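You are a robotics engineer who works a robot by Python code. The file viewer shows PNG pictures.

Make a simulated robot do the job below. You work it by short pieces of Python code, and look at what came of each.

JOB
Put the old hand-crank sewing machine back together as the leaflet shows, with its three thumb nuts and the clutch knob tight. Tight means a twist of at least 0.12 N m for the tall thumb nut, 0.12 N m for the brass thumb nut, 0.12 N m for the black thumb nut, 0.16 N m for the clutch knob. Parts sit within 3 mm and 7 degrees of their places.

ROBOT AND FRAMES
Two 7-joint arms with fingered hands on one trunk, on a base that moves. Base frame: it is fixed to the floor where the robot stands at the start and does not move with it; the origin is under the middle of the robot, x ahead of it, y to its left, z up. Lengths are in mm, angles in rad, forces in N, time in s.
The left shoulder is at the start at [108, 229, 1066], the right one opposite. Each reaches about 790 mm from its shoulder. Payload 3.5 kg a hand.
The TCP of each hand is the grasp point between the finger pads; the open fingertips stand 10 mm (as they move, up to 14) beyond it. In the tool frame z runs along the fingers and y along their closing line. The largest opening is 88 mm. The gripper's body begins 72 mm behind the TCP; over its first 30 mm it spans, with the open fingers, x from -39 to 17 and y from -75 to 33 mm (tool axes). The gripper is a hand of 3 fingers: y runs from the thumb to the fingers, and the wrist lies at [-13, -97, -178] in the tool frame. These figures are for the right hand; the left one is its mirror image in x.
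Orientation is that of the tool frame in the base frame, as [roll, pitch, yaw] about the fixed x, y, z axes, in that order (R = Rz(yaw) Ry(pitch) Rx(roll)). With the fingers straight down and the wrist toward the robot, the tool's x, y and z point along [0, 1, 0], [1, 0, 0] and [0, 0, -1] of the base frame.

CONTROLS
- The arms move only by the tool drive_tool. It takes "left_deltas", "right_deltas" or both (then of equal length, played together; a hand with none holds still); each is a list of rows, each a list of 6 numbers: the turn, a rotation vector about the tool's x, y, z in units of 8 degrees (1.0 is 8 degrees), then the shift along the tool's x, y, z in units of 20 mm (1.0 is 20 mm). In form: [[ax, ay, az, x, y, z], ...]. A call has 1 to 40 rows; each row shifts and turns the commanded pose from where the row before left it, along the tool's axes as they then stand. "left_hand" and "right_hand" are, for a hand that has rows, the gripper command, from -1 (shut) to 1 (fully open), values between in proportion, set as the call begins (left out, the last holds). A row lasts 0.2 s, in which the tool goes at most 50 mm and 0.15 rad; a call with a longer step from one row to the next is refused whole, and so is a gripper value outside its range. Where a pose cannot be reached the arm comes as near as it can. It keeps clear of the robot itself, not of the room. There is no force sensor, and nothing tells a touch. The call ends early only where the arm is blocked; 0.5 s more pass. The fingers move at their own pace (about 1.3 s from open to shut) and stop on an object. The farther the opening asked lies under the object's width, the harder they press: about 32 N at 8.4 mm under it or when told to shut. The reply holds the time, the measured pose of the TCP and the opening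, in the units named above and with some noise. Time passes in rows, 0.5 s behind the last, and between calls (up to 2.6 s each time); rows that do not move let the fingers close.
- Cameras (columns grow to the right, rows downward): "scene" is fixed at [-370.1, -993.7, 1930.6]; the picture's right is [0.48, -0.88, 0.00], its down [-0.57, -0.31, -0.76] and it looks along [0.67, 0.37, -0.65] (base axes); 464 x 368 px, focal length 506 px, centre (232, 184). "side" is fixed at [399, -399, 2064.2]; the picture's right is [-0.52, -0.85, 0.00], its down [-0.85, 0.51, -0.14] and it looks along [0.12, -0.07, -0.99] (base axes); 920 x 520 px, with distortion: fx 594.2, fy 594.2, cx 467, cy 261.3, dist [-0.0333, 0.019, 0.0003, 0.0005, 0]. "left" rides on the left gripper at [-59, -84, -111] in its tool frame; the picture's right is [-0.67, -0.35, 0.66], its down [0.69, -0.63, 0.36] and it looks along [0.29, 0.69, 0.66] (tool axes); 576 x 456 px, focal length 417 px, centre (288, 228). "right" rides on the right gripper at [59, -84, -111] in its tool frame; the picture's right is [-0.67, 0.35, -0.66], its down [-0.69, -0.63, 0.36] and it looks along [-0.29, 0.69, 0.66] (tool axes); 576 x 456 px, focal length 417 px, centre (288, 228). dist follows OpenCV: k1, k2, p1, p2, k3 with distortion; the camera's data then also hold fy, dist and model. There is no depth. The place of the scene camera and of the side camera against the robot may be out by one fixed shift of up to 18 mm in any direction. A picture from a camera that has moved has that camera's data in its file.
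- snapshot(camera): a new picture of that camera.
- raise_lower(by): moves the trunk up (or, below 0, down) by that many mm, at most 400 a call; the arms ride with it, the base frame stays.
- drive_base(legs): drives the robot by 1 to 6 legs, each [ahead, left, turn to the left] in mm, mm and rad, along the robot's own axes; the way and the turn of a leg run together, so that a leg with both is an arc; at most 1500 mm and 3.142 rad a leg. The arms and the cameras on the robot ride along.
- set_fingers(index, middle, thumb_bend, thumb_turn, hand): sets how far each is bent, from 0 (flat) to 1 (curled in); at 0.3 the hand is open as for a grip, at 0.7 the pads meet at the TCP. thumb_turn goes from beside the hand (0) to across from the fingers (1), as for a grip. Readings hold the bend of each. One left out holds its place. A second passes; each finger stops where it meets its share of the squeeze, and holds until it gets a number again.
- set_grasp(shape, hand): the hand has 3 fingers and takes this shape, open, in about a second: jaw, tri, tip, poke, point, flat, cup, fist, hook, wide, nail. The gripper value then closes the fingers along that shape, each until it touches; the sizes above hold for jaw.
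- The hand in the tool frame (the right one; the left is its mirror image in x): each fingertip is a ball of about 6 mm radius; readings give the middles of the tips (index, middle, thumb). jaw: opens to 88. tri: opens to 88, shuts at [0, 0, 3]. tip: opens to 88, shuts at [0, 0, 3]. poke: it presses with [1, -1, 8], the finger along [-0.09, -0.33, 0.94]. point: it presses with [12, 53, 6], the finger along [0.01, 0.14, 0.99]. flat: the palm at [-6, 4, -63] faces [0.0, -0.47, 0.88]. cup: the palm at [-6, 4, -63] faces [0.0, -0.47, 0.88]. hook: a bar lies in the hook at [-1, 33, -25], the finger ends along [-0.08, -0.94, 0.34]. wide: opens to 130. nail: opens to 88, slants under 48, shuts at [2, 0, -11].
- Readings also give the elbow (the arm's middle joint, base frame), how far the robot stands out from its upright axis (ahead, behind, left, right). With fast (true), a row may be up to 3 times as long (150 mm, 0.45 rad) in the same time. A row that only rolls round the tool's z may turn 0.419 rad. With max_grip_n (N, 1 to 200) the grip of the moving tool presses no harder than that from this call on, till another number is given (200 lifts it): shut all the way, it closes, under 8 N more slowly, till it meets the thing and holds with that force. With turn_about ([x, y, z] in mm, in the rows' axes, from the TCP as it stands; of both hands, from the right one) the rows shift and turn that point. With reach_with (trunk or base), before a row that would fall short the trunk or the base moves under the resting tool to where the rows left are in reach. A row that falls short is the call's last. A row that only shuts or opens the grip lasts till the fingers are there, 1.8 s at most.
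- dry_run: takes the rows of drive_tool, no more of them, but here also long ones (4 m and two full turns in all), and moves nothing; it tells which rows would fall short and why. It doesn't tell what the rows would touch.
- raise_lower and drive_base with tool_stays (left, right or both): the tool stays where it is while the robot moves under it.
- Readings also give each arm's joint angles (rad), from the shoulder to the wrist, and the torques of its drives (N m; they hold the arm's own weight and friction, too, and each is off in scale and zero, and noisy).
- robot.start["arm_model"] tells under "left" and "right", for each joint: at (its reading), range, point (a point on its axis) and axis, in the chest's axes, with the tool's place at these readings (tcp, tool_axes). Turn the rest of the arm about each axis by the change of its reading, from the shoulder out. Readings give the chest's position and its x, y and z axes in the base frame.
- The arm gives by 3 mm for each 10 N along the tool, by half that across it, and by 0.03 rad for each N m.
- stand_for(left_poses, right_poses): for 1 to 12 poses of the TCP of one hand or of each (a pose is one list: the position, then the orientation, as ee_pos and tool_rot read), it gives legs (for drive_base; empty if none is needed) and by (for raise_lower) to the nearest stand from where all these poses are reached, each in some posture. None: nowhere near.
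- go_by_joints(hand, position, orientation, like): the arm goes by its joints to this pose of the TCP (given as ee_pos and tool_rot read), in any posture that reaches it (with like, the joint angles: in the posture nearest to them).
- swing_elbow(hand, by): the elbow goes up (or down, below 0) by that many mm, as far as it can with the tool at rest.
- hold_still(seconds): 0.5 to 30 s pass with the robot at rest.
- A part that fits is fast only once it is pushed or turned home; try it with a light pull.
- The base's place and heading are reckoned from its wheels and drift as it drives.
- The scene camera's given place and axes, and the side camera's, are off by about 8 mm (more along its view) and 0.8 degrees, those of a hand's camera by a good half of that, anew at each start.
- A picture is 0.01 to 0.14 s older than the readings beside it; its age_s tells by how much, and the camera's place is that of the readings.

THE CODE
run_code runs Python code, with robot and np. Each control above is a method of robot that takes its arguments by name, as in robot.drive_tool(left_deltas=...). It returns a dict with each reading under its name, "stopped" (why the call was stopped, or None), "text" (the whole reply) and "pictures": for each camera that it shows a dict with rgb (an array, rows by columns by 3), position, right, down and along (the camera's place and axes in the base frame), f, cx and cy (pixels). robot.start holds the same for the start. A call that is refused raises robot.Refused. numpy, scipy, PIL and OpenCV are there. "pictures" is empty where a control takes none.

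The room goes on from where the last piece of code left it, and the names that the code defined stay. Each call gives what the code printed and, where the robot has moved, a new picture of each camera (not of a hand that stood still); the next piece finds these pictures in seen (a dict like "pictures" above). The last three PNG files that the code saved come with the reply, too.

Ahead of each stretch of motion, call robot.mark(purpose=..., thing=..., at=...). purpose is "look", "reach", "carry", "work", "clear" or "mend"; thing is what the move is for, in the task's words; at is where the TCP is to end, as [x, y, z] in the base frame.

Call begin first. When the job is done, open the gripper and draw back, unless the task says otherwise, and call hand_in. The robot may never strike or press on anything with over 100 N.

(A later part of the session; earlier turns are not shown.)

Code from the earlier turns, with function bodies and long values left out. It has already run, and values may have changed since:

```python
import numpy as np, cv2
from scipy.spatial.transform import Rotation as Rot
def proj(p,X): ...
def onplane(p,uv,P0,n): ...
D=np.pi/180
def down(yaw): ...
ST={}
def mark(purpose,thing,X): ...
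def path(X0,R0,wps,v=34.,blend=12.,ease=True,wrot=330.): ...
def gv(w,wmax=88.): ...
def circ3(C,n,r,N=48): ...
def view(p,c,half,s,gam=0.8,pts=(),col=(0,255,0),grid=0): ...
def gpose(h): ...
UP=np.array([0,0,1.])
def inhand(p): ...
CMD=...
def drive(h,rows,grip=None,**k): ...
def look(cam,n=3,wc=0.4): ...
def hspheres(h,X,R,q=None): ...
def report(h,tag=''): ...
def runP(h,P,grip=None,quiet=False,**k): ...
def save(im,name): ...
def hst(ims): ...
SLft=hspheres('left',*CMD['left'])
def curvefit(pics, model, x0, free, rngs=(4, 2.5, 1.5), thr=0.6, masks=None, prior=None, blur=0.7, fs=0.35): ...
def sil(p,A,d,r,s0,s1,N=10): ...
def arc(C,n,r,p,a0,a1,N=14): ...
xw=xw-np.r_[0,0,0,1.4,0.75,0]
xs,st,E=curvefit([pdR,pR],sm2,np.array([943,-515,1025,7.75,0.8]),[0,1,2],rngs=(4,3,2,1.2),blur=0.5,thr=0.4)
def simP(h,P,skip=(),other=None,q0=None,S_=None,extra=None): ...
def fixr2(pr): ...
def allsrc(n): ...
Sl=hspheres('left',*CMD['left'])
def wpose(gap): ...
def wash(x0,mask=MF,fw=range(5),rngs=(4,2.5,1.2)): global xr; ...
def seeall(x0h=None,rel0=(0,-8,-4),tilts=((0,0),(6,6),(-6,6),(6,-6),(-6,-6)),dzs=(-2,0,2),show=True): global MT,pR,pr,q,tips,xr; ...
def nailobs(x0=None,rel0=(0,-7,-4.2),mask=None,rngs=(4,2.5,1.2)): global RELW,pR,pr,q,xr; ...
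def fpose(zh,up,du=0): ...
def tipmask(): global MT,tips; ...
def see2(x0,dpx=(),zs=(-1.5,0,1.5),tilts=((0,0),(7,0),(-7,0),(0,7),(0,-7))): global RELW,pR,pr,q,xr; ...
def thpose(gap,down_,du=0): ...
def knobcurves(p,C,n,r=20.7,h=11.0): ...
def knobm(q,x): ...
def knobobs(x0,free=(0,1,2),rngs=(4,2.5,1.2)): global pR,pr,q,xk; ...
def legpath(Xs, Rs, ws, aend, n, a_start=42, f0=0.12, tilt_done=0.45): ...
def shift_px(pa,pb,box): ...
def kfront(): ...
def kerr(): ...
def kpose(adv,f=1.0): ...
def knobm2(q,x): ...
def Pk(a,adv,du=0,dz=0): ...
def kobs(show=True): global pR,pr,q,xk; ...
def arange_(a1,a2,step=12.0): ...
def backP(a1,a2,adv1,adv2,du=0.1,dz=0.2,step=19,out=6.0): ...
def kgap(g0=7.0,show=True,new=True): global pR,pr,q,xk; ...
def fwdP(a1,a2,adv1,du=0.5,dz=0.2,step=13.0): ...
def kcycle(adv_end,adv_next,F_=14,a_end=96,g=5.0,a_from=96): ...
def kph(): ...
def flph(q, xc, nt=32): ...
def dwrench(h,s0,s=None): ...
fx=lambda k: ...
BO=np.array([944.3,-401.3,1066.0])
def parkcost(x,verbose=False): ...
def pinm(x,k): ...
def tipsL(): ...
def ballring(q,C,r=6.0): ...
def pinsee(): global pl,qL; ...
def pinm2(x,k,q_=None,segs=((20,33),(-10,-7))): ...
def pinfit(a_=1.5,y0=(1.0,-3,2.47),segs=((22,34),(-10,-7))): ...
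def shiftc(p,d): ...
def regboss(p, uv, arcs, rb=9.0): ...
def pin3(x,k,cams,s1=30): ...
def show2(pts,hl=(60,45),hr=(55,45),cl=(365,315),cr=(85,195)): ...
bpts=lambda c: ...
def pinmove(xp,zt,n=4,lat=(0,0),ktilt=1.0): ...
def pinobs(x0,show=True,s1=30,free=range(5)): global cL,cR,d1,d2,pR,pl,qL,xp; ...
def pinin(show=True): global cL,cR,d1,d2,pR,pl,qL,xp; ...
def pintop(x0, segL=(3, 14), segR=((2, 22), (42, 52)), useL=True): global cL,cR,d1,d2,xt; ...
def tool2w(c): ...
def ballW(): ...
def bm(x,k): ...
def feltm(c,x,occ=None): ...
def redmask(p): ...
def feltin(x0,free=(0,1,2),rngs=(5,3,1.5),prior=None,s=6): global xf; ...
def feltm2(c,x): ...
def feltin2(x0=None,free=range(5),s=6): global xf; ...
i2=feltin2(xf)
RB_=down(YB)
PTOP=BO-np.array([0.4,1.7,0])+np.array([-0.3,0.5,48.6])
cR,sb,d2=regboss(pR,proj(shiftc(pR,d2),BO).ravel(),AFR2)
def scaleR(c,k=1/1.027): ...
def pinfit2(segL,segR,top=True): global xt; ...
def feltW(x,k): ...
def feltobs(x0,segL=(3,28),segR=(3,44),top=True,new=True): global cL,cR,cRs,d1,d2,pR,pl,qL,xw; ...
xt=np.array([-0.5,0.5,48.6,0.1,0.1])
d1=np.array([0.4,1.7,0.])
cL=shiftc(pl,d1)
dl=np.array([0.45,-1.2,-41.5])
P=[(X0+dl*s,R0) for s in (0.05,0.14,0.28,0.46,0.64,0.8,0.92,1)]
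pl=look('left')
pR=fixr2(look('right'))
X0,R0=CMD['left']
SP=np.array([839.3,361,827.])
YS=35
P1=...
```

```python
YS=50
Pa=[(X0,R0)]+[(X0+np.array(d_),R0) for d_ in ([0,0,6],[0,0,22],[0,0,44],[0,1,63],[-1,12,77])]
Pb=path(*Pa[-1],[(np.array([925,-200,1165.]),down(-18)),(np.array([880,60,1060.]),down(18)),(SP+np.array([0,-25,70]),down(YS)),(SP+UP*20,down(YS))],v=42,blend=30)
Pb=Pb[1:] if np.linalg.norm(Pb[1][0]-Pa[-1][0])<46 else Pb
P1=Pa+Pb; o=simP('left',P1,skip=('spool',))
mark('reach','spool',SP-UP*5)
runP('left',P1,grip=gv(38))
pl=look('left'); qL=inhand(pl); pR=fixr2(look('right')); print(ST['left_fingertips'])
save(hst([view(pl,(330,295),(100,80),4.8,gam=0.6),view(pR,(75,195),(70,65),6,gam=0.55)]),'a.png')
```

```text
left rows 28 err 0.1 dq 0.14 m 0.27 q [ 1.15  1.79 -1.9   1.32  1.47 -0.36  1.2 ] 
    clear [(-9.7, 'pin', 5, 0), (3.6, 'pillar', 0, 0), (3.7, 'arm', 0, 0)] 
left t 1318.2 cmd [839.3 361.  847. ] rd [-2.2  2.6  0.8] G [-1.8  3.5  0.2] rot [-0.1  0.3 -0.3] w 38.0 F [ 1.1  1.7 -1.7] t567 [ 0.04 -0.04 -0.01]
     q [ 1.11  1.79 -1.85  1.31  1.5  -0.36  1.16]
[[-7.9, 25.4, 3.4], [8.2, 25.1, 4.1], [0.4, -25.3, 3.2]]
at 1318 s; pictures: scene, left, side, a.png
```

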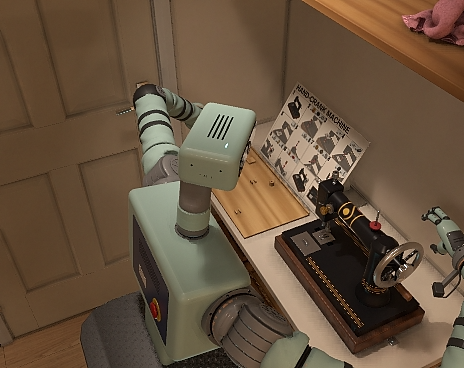

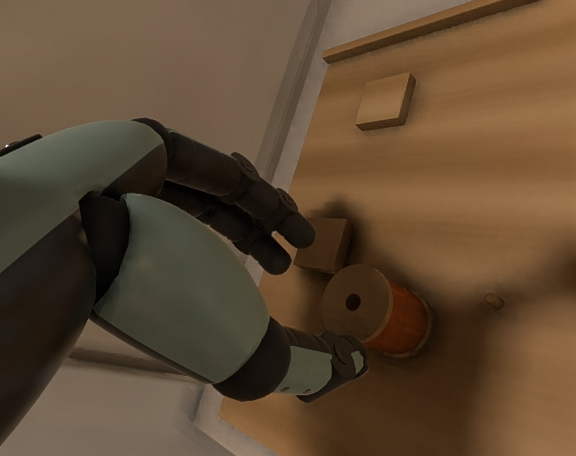

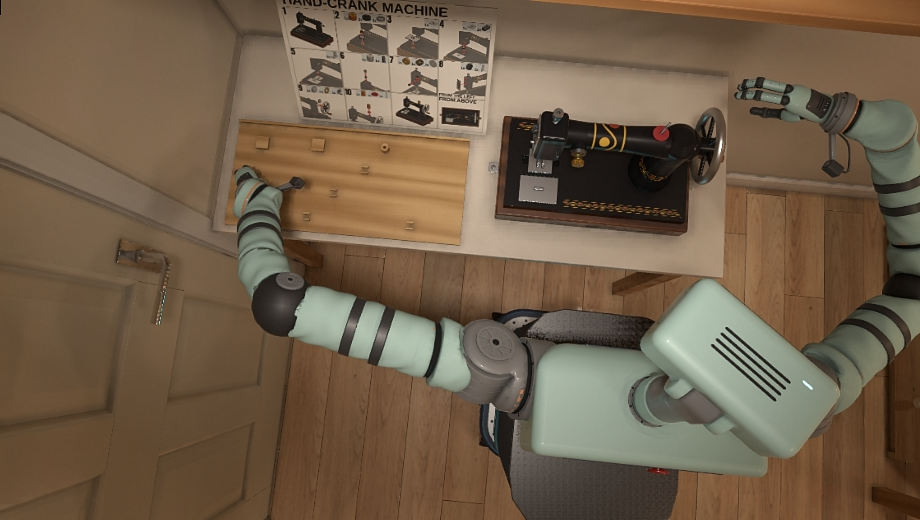

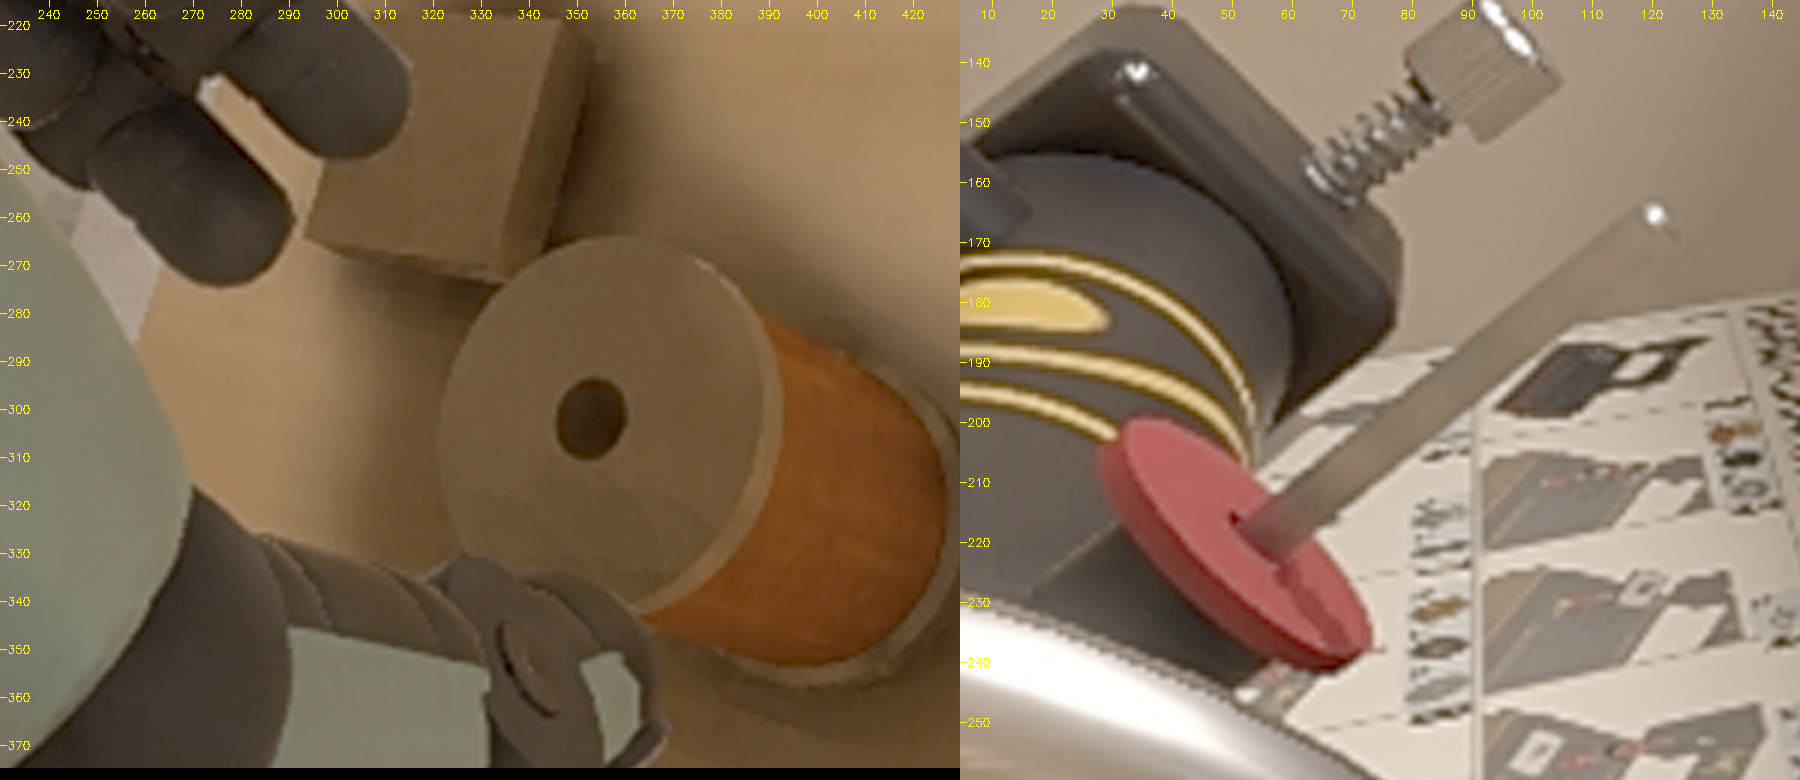

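```python
Xg,Rg=gpose('left'); zb=Xg[2]-788.3
def spm(c,x,H=None):
    # x: top centre(3), tilt(2), r, rh, H, rthread
    n=Rot.from_rotvec(np.array([x[3],x[4],0])*D).as_matrix()@np.array([0,0,-1.]); C=np.array(x[:3])
    return [arc(C,n,x[5],c,90,270,40),circ3(C,n,x[6],28),arc(C-n*2.5,n,x[5],c,-60,60,20),arc(C-n*x[7],n,x[5],c,-70,70,30)]+sil(c,C,-n,x[8],14,x[7]-8,8)
yy,xx=np.mgrid[:456,:576]; mth=(yy>326)&(xx<372)
C0=onplane(qL,(353,301.8),np.array([0,0,zb-38]),UP)
f_=lambda y,k: spm(qL,[y[0],y[1],zb-y[4],0,0,y[2],y[3],y[4],y[5]])
y,st_,E=curvefit([qL],f_,[C0[0],C0[1],15,3.3,38,14],range(6),rngs=(4,2.5,1.2),thr=0.25,masks=[mth]); print(y.round(2),st_,'top z',round(zb-y[4],1))
XS_=np.array([y[0],y[1],zb-y[4],0,0,y[2],y[3],y[4],y[5]])
save(view(qL,(375,310),(70,60),7,gam=0.55,pts=[np.concatenate(f_(y,0))]),'a.png')
```

```text
[-3.58  0.58 15.49  3.33 34.81 14.2 ] (113, 0.2) top z 24.1
at 1318 s; pictures: a.png
```

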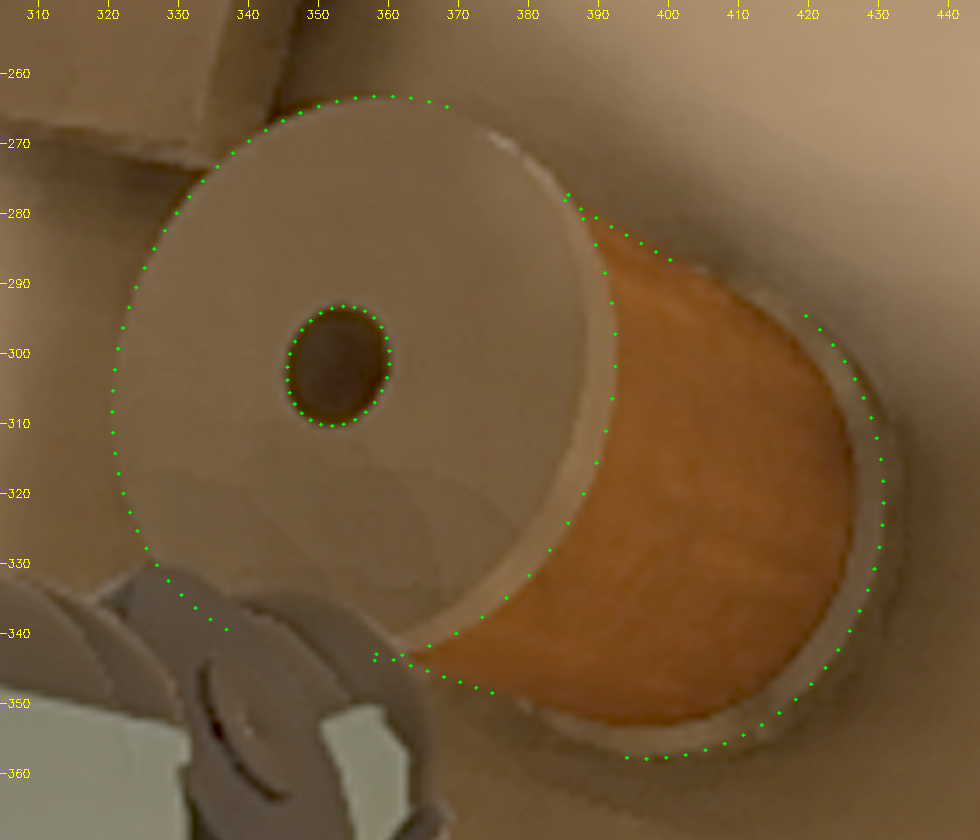

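```python
f_=lambda y,k: spm(qL,[y[0],y[1],zb-y[4],0,0,y[2],y[3],y[4]-2.5,y[5]])
y,st_,E=curvefit([qL],f_,[y[0]-1,y[1]-1.4,15.3,3.3,37,14],range(6),rngs=(2,1.2),thr=0.25,masks=[mth]); print(y.round(2),st_,'top z',round(zb-y[4],1))
XS_=np.array([y[0],y[1],zb-y[4],0,0,y[2],y[3],y[4]-2.5,y[5]]); HS=y[4]
X0,R0=CMD['left']; XG_=X0+R0@(XS_[:3]-np.array([0.6,1.2,-5.0])); print(XG_.round(1))
P=[(X0+(XG_-X0)*np.array([min(1,s*2.2)]*2+[s]),R0) for s in (0.12,0.36,0.62,0.84,0.96,1)]
mark('reach','spool',XG_)
runP('left',P)
pl=look('left'); qL=inhand(pl); print(ST['left_fingertips'])
def spin(x0,free=(0,1,2),rngs=(4,2.5,1.2),prior=(3,3,3,5,5,1,1,1,1),mask=True):
    global xs
    m=(yy>322)&(xx<366)
    for c in tipsL(): u_=proj(qL,c).ravel(); m|=np.hypot(xx-u_[0],yy-u_[1])<12
    m|=(xx<268)
    xs,st_,E=curvefit([qL],lambda x,k:spm(qL,x),x0,free,rngs=rngs,thr=0.25,masks=[m],prior=prior); print(ST['clock'],'spool in hand',xs[:5].round(2),st_,ST['left_fingertips'],ST['left_width'])
    return view(qL,(325,295),(75,65),6.5,gam=0.55,pts=[np.concatenate(spm(qL,xs))])
i1=spin(np.r_[0.6,1.2,-5,XS_[3:]]); save(i1,'a.png')
```

```text
[-4.34 -0.72 15.24  3.29 36.85 14.  ] (115, 0.2) top z 22.1
[841.9 356.4 819.9]
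left t 1320.3 cmd [841.9 356.4 819.9] rd [0.  0.3 0.3] G [-0.4  1.   0.9] rot [-0.   0.3 -0.3] w 38.0 F [ 2.5  2.7 -4.1] t567 [0.02 0.01 0.01]
     q [ 1.05  1.72 -1.85  1.28  1.35 -0.31  1.31]
[[-7.9, 25.4, 3.4], [8.2, 25.1, 4.1], [0.4, -25.3, 3.2]]
1320.3 spool in hand [ 1.74  0.99 -6.66  0.    0.  ] (79, 0.18) [[-7.9, 25.4, 3.4], [8.2, 25.1, 4.1], [0.4, -25.3, 3.2]] 38.0
at 1320 s; pictures: scene, left, side, a.png
```

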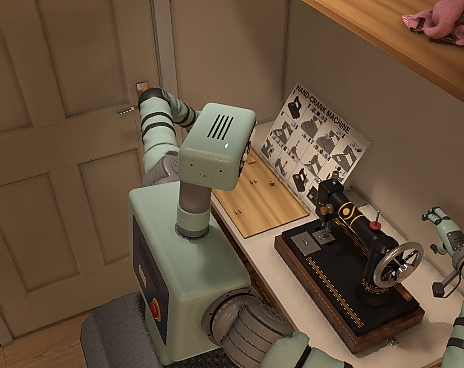

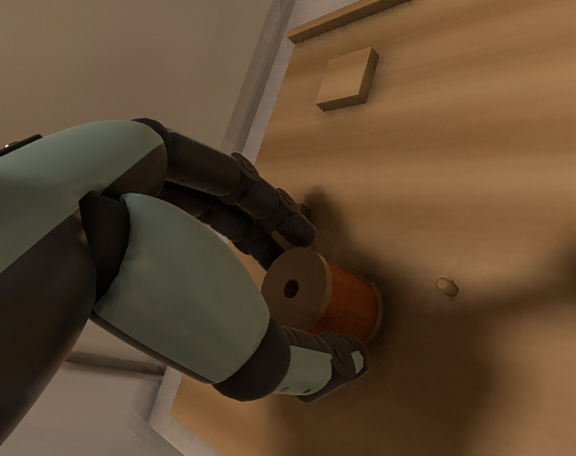

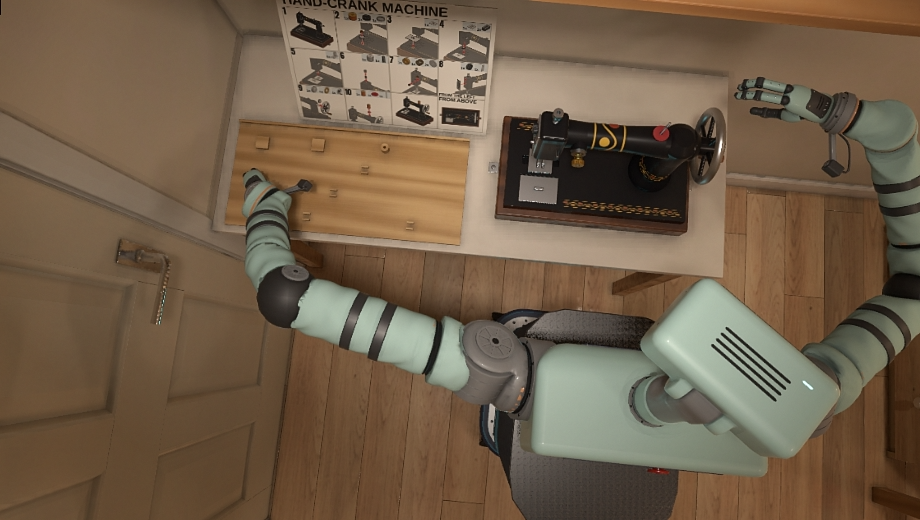

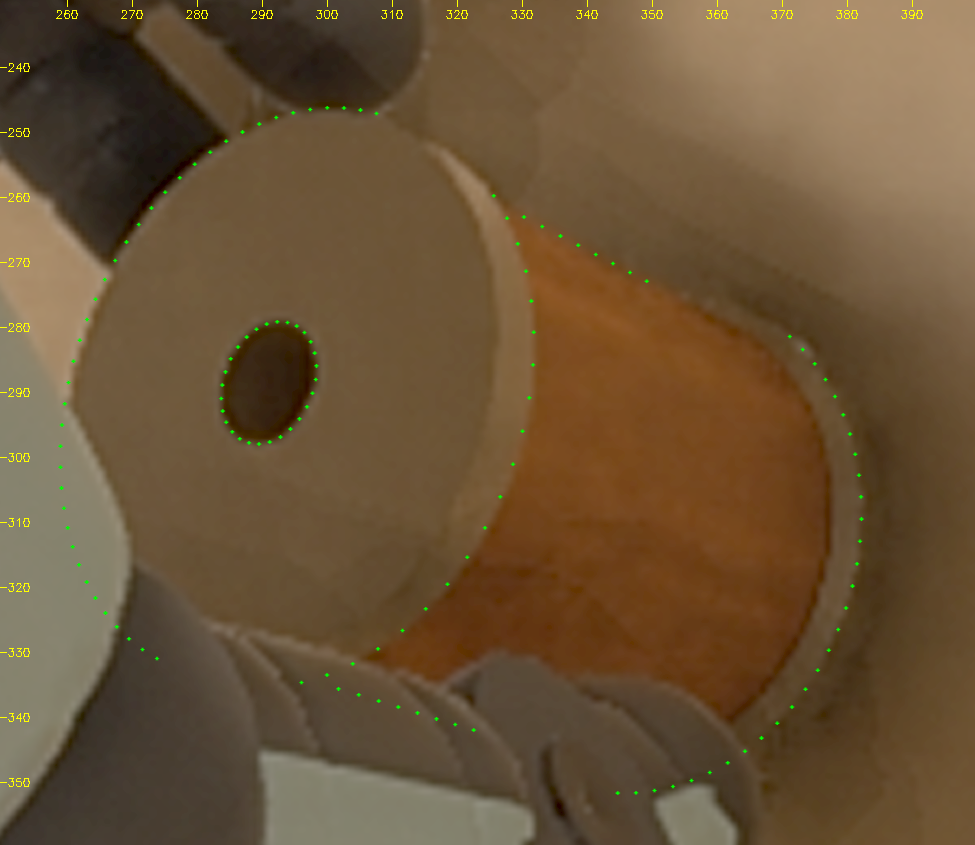

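```python
X0,R0=CMD['left']
r=drive('left',[[0]*6],-1,max_grip_n=6); report('left')
pl=look('left'); qL=inhand(pl); i1=spin(xs,free=range(5),rngs=(6,4,2.5,1.2)); save(i1,'a.png')
```

```text
left t 1321.4 cmd [841.9 356.4 819.9] rd [-0.   0.2  0.3] G [-0.5  0.9  0.9] rot [-0.1  0.3 -0.3] w 24.1 F [-0.1  0.2 -0. ] t567 [0.02 0.06 0.02]
1321.4 spool in hand [ 2.12  0.93 -4.67 -1.82  1.63] (75, 0.19) [[-7.4, 17.7, 2.8], [7.2, 17.8, 2.8], [-0.8, -18.6, 3.1]] 24.1
at 1321 s; pictures: scene, left, side, a.png
```

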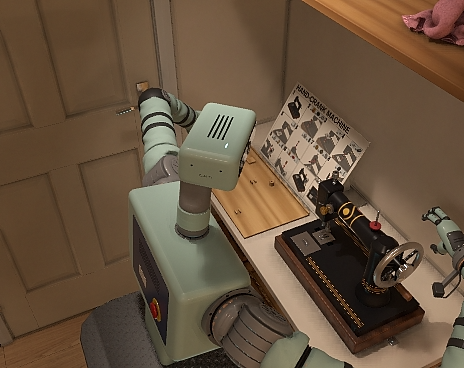

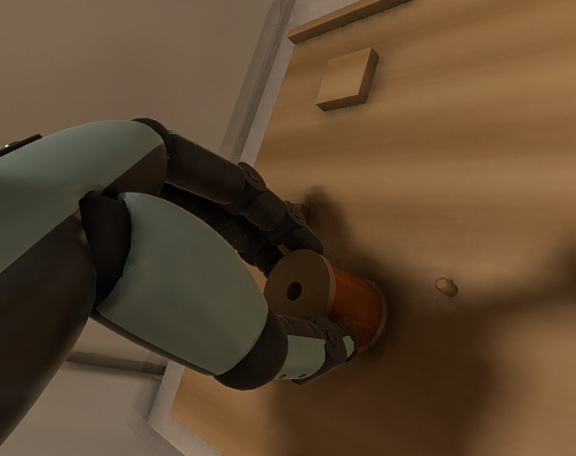

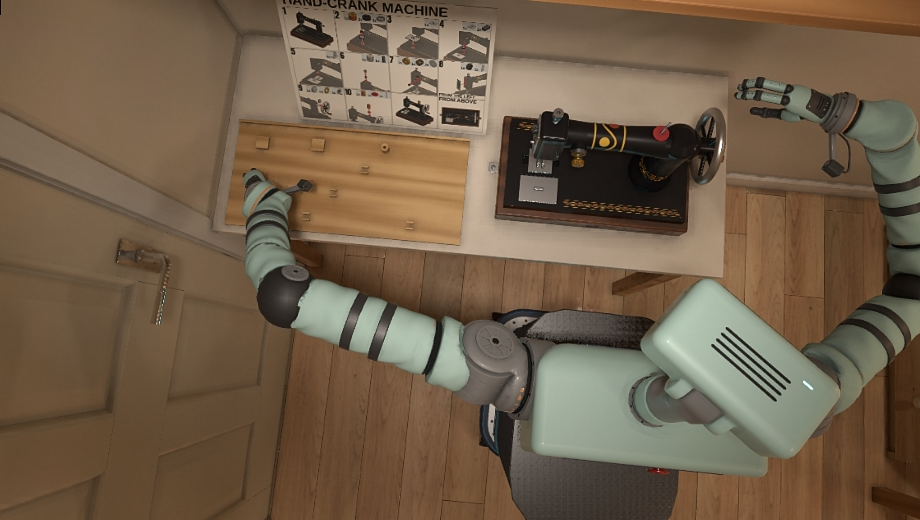

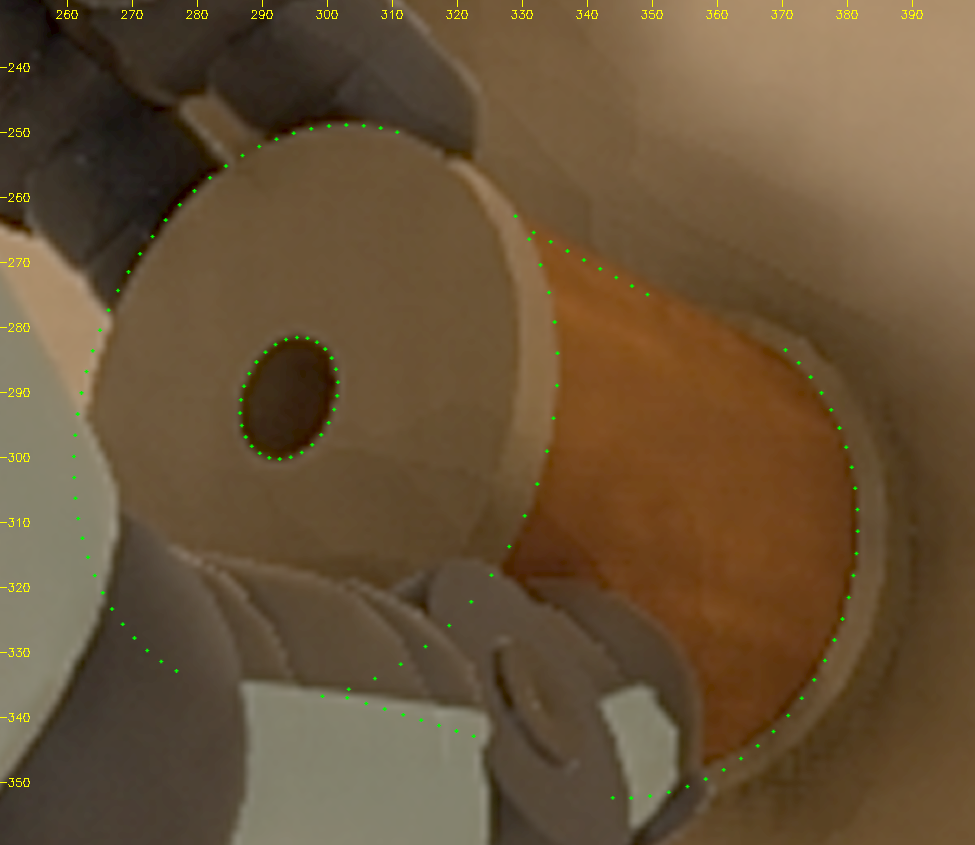

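```python
def spm(c,x):
    n=Rot.from_rotvec(np.array([x[3],x[4],0])*D).as_matrix()@np.array([0,0,-1.]); C=np.array(x[:3])
    return [arc(C,n,x[5],c,90,270,40),circ3(C,n,x[6],28),arc(C-n*2.5,n,x[5],c,-60,60,20),arc(C-n*x[7],n,x[8],c,-65,65,30)]+sil(c,C,-n,x[8],14,x[7]-8,8)
i1=spin(np.r_[1.5,0,-6,0,0,XS_[5:]],free=range(5),rngs=(3,2,1.2)); pl0=pl
nS=Rot.from_rotvec(np.array([xs[3],xs[4],0])*D).as_matrix()@np.array([0,0,1.]); BT=xs[:3]+nS*HS; print(BT.round(1))
XA=PTOP-RB_@BT+UP*9+np.array([0.8,0.9,0]); X0,R0=CMD['left']
P=path(X0,R0,[(X0+UP*45,R0),(np.array([880,60,1085.]),down(15)),(np.array([930,-190,1180.]),down(-18)),(XA+np.array([-2,25,20]),RB_),(XA,RB_)],v=38,blend=25)
EXS=np.array([[1,0,z,16] for z in (5,16)],float)
o=simP('left',P,skip=('spool','board','table'),extra=EXS,other=hspheres('right',*CMD['right']))
mark('carry','spool',XA-UP*55)
runP('left',P)
pl=look('left'); qL=inhand(pl); pR=fixr2(look('right')); i2=spin(xs,free=range(5),rngs=(4,2.5,1.2))
save(hst([i1,i2]),'b.png')
save(hst([view(pl,(365,320),(85,60),5.8,gam=0.55),view(pR,(125,160),(85,65),5.5,gam=0.55)]),'a.png')
```

```text
1321.4 spool in hand [ 1.45 -0.17 -5.98 -0.68  0.02] (80, 0.17) [[-7.4, 17.7, 2.8], [7.2, 17.8, 2.8], [-0.8, -18.6, 3.1]] 24.1
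[ 1.5  0.3 30.9]
Traceback (most recent call last):
  File "code741", line 9, in <module>
    o=simP('left',P,skip=('spool','board','table'),extra=EXS,other=hspheres('right',*CMD['right']))
                                                                   ~~~~~~~~^^^^^^^^^^^^^^^^^^^^^^^
IndexError: invalid index to scalar variable.
at 1321 s; pictures: none, as the robot has not moved
```

```python
HSP=float(HS)
import dis
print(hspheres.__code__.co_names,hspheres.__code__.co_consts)
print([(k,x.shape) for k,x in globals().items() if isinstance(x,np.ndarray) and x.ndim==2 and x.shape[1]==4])
dis.dis(hspheres)
```

```text
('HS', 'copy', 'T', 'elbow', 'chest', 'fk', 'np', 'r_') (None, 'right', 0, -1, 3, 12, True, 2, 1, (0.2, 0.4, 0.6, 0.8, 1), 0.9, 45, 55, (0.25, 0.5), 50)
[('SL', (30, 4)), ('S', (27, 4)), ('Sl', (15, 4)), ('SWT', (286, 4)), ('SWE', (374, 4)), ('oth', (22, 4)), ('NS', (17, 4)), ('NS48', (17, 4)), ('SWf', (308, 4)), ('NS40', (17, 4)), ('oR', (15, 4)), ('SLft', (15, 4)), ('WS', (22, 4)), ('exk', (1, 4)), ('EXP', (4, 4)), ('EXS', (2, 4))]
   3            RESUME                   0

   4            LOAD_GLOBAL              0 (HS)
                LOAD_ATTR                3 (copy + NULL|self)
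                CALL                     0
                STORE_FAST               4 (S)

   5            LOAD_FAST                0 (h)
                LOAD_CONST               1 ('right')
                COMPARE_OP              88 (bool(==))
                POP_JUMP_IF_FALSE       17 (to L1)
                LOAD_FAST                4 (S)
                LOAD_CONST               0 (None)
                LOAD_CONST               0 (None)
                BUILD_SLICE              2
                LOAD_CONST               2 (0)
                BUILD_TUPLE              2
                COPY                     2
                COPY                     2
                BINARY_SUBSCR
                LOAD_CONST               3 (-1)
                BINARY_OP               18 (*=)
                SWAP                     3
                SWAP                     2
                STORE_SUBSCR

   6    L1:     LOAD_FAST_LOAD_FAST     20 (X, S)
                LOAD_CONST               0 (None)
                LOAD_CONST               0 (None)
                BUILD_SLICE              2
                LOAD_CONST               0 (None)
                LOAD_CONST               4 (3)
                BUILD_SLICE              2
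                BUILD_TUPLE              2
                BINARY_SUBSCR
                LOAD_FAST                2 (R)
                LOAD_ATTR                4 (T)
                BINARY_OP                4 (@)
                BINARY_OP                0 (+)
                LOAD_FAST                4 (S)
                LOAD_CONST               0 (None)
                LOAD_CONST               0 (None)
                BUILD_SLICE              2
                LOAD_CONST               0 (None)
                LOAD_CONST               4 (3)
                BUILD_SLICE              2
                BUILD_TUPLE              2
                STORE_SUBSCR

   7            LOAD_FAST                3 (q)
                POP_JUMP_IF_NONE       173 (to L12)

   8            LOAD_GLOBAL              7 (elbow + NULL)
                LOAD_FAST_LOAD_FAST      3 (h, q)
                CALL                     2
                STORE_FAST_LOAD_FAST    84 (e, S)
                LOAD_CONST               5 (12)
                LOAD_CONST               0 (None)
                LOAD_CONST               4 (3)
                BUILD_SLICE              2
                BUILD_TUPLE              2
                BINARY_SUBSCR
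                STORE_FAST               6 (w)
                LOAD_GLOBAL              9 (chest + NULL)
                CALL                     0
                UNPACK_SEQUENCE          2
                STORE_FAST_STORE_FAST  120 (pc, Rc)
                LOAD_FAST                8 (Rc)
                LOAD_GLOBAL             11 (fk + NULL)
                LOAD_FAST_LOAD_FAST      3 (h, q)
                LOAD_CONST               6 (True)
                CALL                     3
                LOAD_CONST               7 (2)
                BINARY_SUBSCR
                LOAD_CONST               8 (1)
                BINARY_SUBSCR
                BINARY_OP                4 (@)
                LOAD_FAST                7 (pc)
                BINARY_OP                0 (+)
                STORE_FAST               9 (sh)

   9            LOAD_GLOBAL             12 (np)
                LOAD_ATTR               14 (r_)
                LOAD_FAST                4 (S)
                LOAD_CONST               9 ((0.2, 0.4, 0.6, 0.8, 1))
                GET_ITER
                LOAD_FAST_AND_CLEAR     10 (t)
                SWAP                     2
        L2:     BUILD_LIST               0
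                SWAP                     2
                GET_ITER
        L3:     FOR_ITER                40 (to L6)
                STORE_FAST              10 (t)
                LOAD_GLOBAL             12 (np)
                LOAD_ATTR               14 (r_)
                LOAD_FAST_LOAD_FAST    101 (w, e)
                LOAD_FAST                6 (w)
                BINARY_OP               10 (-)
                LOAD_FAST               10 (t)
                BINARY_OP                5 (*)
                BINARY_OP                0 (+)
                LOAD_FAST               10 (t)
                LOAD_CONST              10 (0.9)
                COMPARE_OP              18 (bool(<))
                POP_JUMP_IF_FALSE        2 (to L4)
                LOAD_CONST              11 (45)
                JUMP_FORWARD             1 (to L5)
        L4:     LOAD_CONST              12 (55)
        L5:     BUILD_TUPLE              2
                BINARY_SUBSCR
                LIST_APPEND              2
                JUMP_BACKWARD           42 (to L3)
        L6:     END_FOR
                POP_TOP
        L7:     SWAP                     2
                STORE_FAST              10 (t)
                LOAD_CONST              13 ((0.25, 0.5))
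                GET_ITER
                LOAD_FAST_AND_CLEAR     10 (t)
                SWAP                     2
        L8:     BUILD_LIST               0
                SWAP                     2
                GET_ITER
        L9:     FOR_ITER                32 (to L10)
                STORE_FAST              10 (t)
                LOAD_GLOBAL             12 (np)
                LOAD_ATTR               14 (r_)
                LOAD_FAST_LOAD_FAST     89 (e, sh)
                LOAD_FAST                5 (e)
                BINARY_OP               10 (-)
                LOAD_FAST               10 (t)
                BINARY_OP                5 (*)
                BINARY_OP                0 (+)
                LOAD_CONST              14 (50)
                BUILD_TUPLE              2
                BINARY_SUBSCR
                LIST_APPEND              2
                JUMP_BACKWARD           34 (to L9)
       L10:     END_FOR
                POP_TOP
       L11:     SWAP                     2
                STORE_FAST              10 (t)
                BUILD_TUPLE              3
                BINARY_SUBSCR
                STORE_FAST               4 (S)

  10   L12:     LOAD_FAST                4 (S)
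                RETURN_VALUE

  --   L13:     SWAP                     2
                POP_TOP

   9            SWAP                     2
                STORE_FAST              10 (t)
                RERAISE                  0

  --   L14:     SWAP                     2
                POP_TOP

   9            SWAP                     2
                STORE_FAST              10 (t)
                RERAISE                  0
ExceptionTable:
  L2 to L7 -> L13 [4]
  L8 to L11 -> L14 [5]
at 1321 s; pictures: none, as the robot has not moved
```

```python
t_=SLft.copy(); t_[:,:3]=(SLft[:,:3]-np.array([914.4,78.1,900.2]))@down(0); print(t_.round(1))
t2=Sl.copy(); print(Sl.round(1)[[0,1,2,12]])
```

```text
[[ 188.   -62.5   10.2    9. ]
 [ 191.8  -90.3   10.2    9. ]
 [ 188.3  -50.4  -11.8   11. ]
 [ 193.4 -101.2  -11.8   11. ]
 [ 189.7  -46.1  -37.8   15. ]
 [ 196.1  -70.5  -29.8   14. ]
 [ 195.2 -114.   -37.8   16. ]
 [ 191.5  -66.1  -65.8   25. ]
 [ 195.   -90.8  -81.8   28. ]
 [ 191.2 -121.7  -61.8   21. ]
 [ 200.4 -115.3  -99.8   32. ]
 [ 211.8 -139.  -124.8   43. ]
 [ 216.3 -170.6 -167.8   50. ]
 [ 140.6 -178.3 -109.8   18. ]
 [ 166.4 -160.5 -119.8   14. ]]
[[ 929.  235.  900.    9.]
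 [ 901.  235.  900.    9.]
 [ 941.  237.  922.   11.]
 [ 818.  248. 1078.   50.]]
at 1321 s; pictures: none, as the robot has not moved
```

```python
HS=Sl.copy(); HS[:,:3]=(Sl[:,:3]-np.array([915,235,900.]))@down(0); print(HS[[0,1,12,13]].round(1))
o=simP('left',P,skip=('spool','board','table'),extra=EXS,other=hspheres('right',*CMD['right']))
print(P[-1][0].round(1))
assert o[2]<1 and min(c[0] for k,c in o[3].items() if k!='pin')>8
mark('carry','spool',XA-UP*55)
runP('left',P)
pl=look('left'); qL=inhand(pl); pR=fixr2(look('right')); i2=spin(xs,free=range(5),rngs=(4,2.5,1.2))
save(hst([i1,i2]),'b.png')
save(hst([view(pl,(365,320),(85,60),5.8,gam=0.55),view(pR,(125,160),(85,65),5.5,gam=0.55)]),'a.png')
```

```text
[[   0.   14.    0.    9.]
 [   0.  -14.    0.    9.]
 [  13.  -97. -178.   50.]
 [ -63.  -94. -120.   18.]]
left rows 26 err 0.2 dq 0.13 m 0.31 q [ 1.93  0.73 -1.15  1.68  1.9  -1.56  1.3 ] 
    clear [(4.5, 'pin', 21, 25)] other 86
[ 943.3 -402.6 1154.5]
left t 1327.7 cmd [ 943.3 -402.6 1154.5] rd [-1.2  0.5  0. ] G [-2.3  0.8 -0.9] rot [ 0.2 -0.1  0.1] w 23.7 F [ 0.1 -0.   0.2] t567 [ 0.04 -0.05  0.02]
     q [ 1.97  0.77 -1.19  1.71  1.92 -1.53  1.31]
1327.7 spool in hand [-0.55  0.5  -6.55  0.23  0.73] (83, 0.16) [[-7.6, 17.4, 3.3], [7.3, 16.9, 2.8], [-2.1, -18.3, 2.2]] 23.7
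at 1328 s; pictures: scene, left, side, b.png, a.png
```

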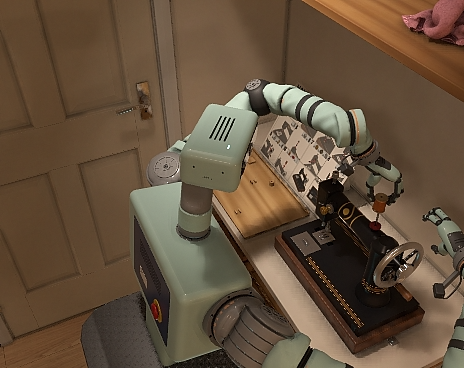

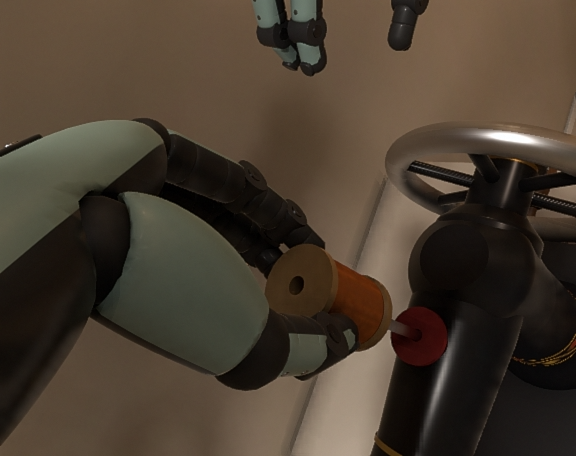

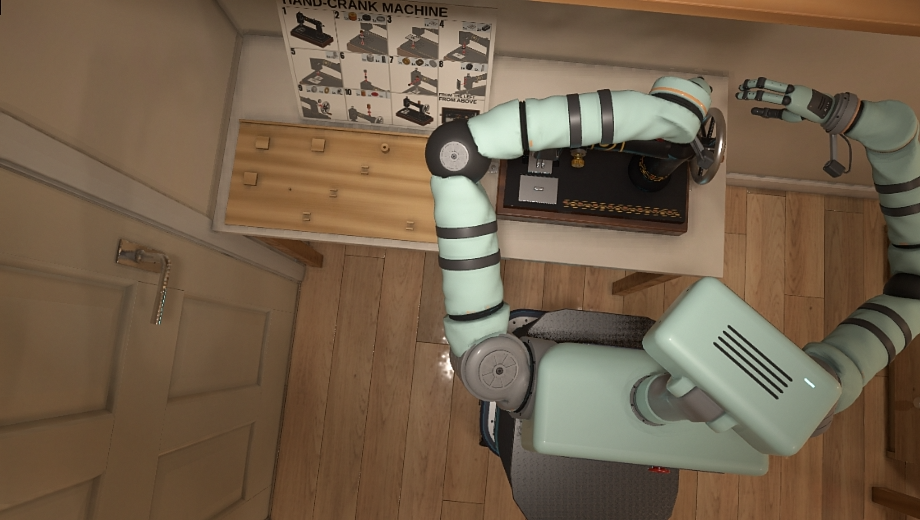

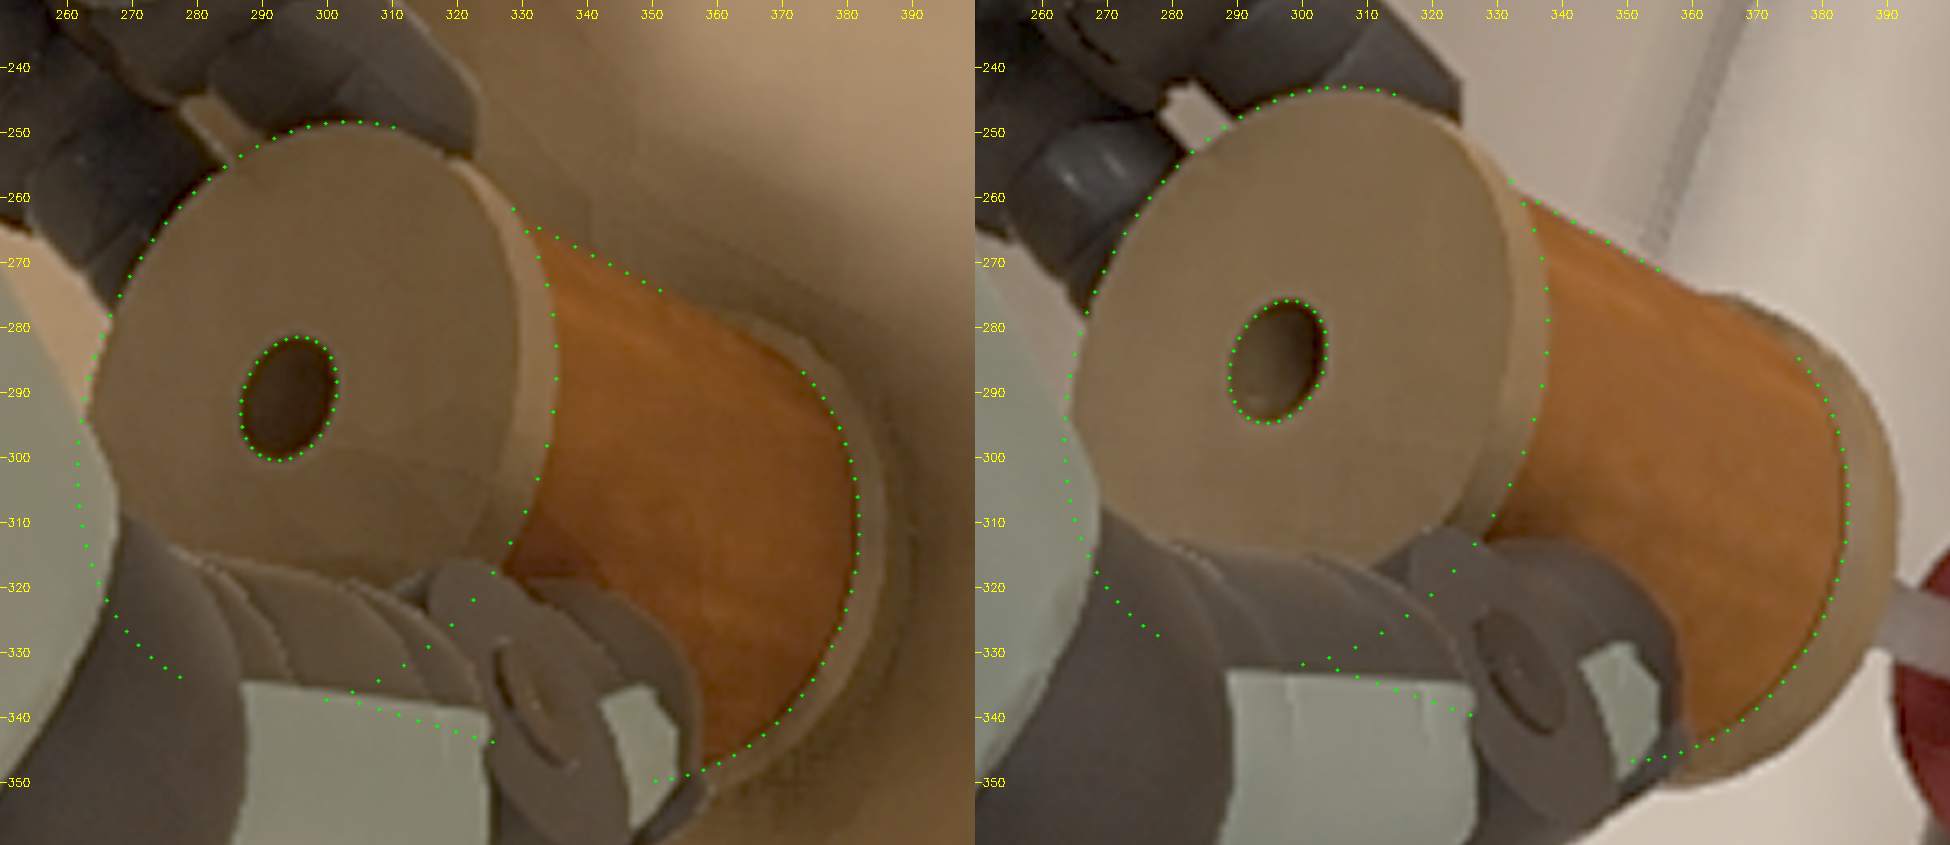

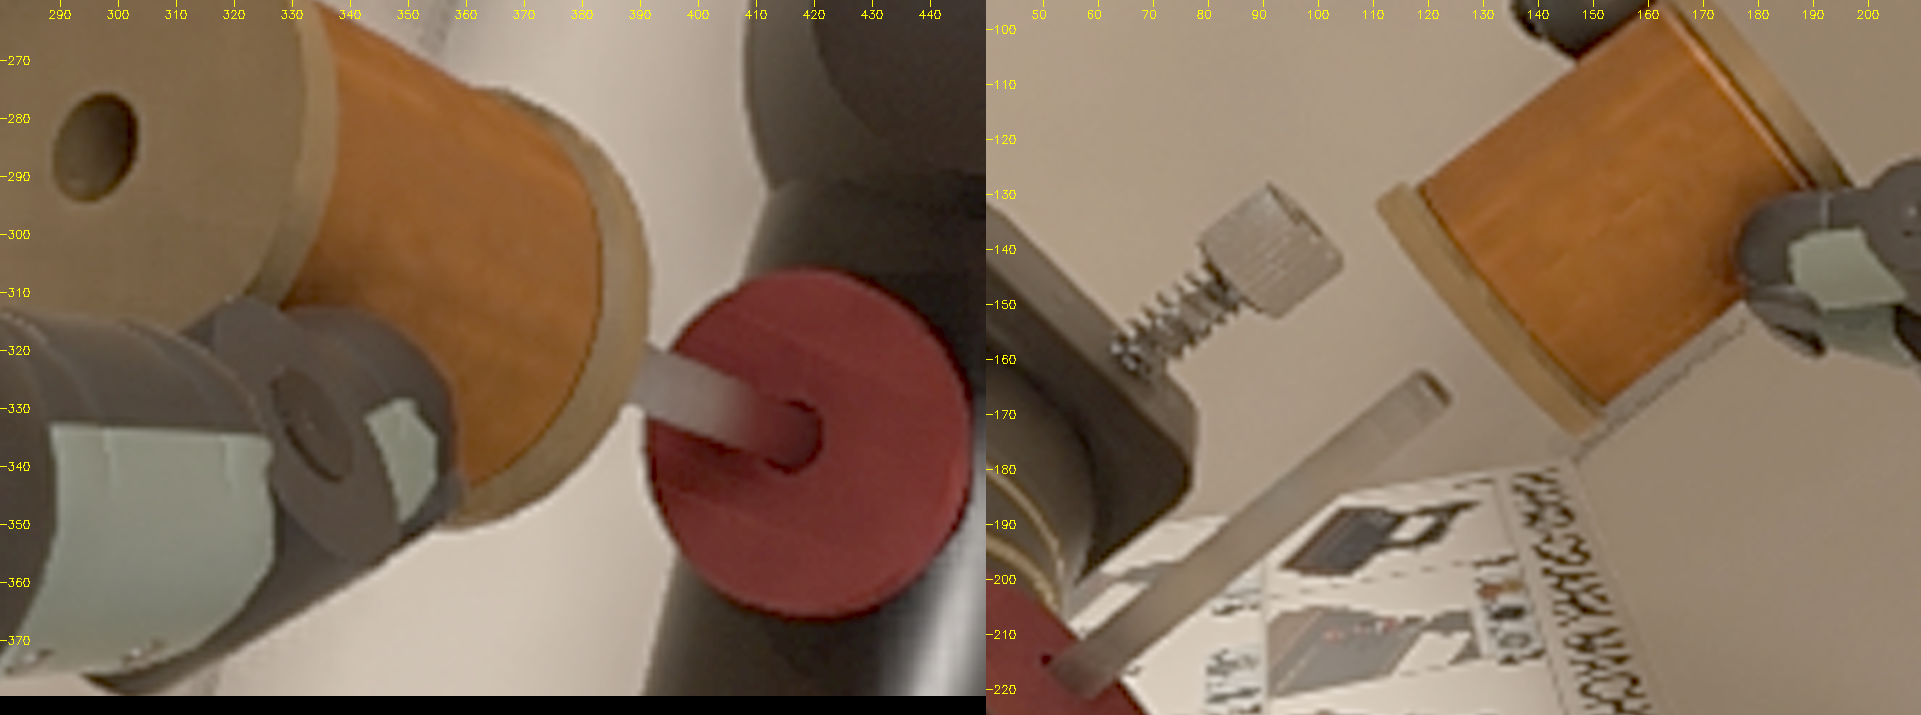

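```python
xt=np.array([-0.55,0.7,48.6,0.1,0.0]); dP=np.array([xt[0]*D,xt[1]*D,1.]); dP/=np.linalg.norm(dP); AP=BO+np.array([xt[3],xt[4],0]); TP=AP+dP*48.6
def regpin(c,model,free=(0,1),rngs=(3,1.8,1.0)):
    r_=TP-UP*20-c['position']; r_/=np.linalg.norm(r_); a=np.cross(r_,UP); a/=np.linalg.norm(a); b=np.cross(r_,a)
    x,st_,E=curvefit([c],lambda x,k:[L+a*x[0]+b*x[1] for L in model(c)],[0.,0],free,rngs=rngs,thr=0.3); return shiftc(c,-a*x[0]-b*x[1]),(-a*x[0]-b*x[1]),st_
def spW(x,k):
    n=np.array([x[3]*D,x[4]*D,1.]); n/=np.linalg.norm(n); B=TP+np.array(x[:3]); C=B+n*x[5]; c=(cL,cRs)[k]; r=x[6]
    if k==0: return [arc(C,n,r,c,90,270,40),circ3(C,n,3.29,28),arc(C-n*2.5,n,r,c,-60,60,20),arc(B+n*2.5,n,x[7],c,-65,65,24),arc(B,n,r,c,-80,80,36)]+sil(c,B,n,x[7],8,22,8)
    return [arc(B,n,r,c,-70,70,20)]+sil(c,B,n,x[7],5,18,10)+sil(c,B,n,r,0.4,2.1,3)
def spobs(x0,sL=(4,20),sR=(8,44),top=True,new=True,free=range(5)):
    global pl,qL,pR,cL,cRs,d1,d3,xq
    if new: pl=look('left'); qL=inhand(pl); pR=fixr2(look('right'))
    mR=lambda c: sil(c,AP,dP,2.47,*sR,14)+([arc(TP,dP,1.8,c,130,230,7)] if top else [])
    mR2=lambda c: mR(c)+[arc(BO+UP*2.5+FOFF,UP,14,c,100,260,24)]
    cRs,dd_,s2=regpin(shiftc(scaleR(shiftc(pR,d2)),d3),mR2); d3=d3+dd_
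    mL=lambda c: (sil(c,AP,dP,2.47,*sL,14) if sL else [])+[arc(BO+FOFF,UP,14,c,-75,75,24)]
    cL,dd_,s1=regpin(shiftc(pl,d1),mL); d1=d1+dd_; print(s1,d1.round(1),s2,d3.round(1))
    m=(yy>312)&(xx<364); m|=(xx<268)
    xq,st_,E=curvefit([cL,cRs],spW,x0,free,rngs=(3,1.8,1.0),thr=0.3,masks=[m,None],prior=[3,3,3,5,5,1,1,1]); print(ST['clock'],'spool foot - pin top, tilt',xq.round(2),st_,ST['left_fingertips'])
    save(hst([view(cL,(360,310),(90,65),5.5,gam=0.55,pts=[np.concatenate(spW(xq,0)+mL(cL))]),view(cRs,(105,175),(80,65),5.5,gam=0.55,pts=[np.concatenate(spW(xq,1)+mR2(cRs))])]),'a.png')
FOFF=np.array([0.3,-0.1,0]); d3=np.zeros(3); d1=np.array([0.3,1.8,0.])
Xg,Rg=gpose('left'); nS=Rot.from_rotvec(np.array([xs[3],xs[4],0])*D).as_matrix()@np.array([0,0,1.]); b0=Xg+d1+Rg@(xs[:3]+nS*HSP)-TP; print(b0.round(1))
spobs(np.r_[b0,0,0,HSP,15.24,14.0],new=False)
```

```text
[-2.3  0.5  8.7]
(42, 0.2) [0.6 2.2 0.1] (47, 0.28) [-0.2  0.1  0.1]
1327.7 spool foot - pin top, tilt [-0.99  0.99  7.91  0.7  -2.32 36.85 15.24 14.  ] (89, 0.3) [[-7.6, 17.4, 3.3], [7.3, 16.9, 2.8], [-2.1, -18.3, 2.2]]
at 1328 s; pictures: a.png
```

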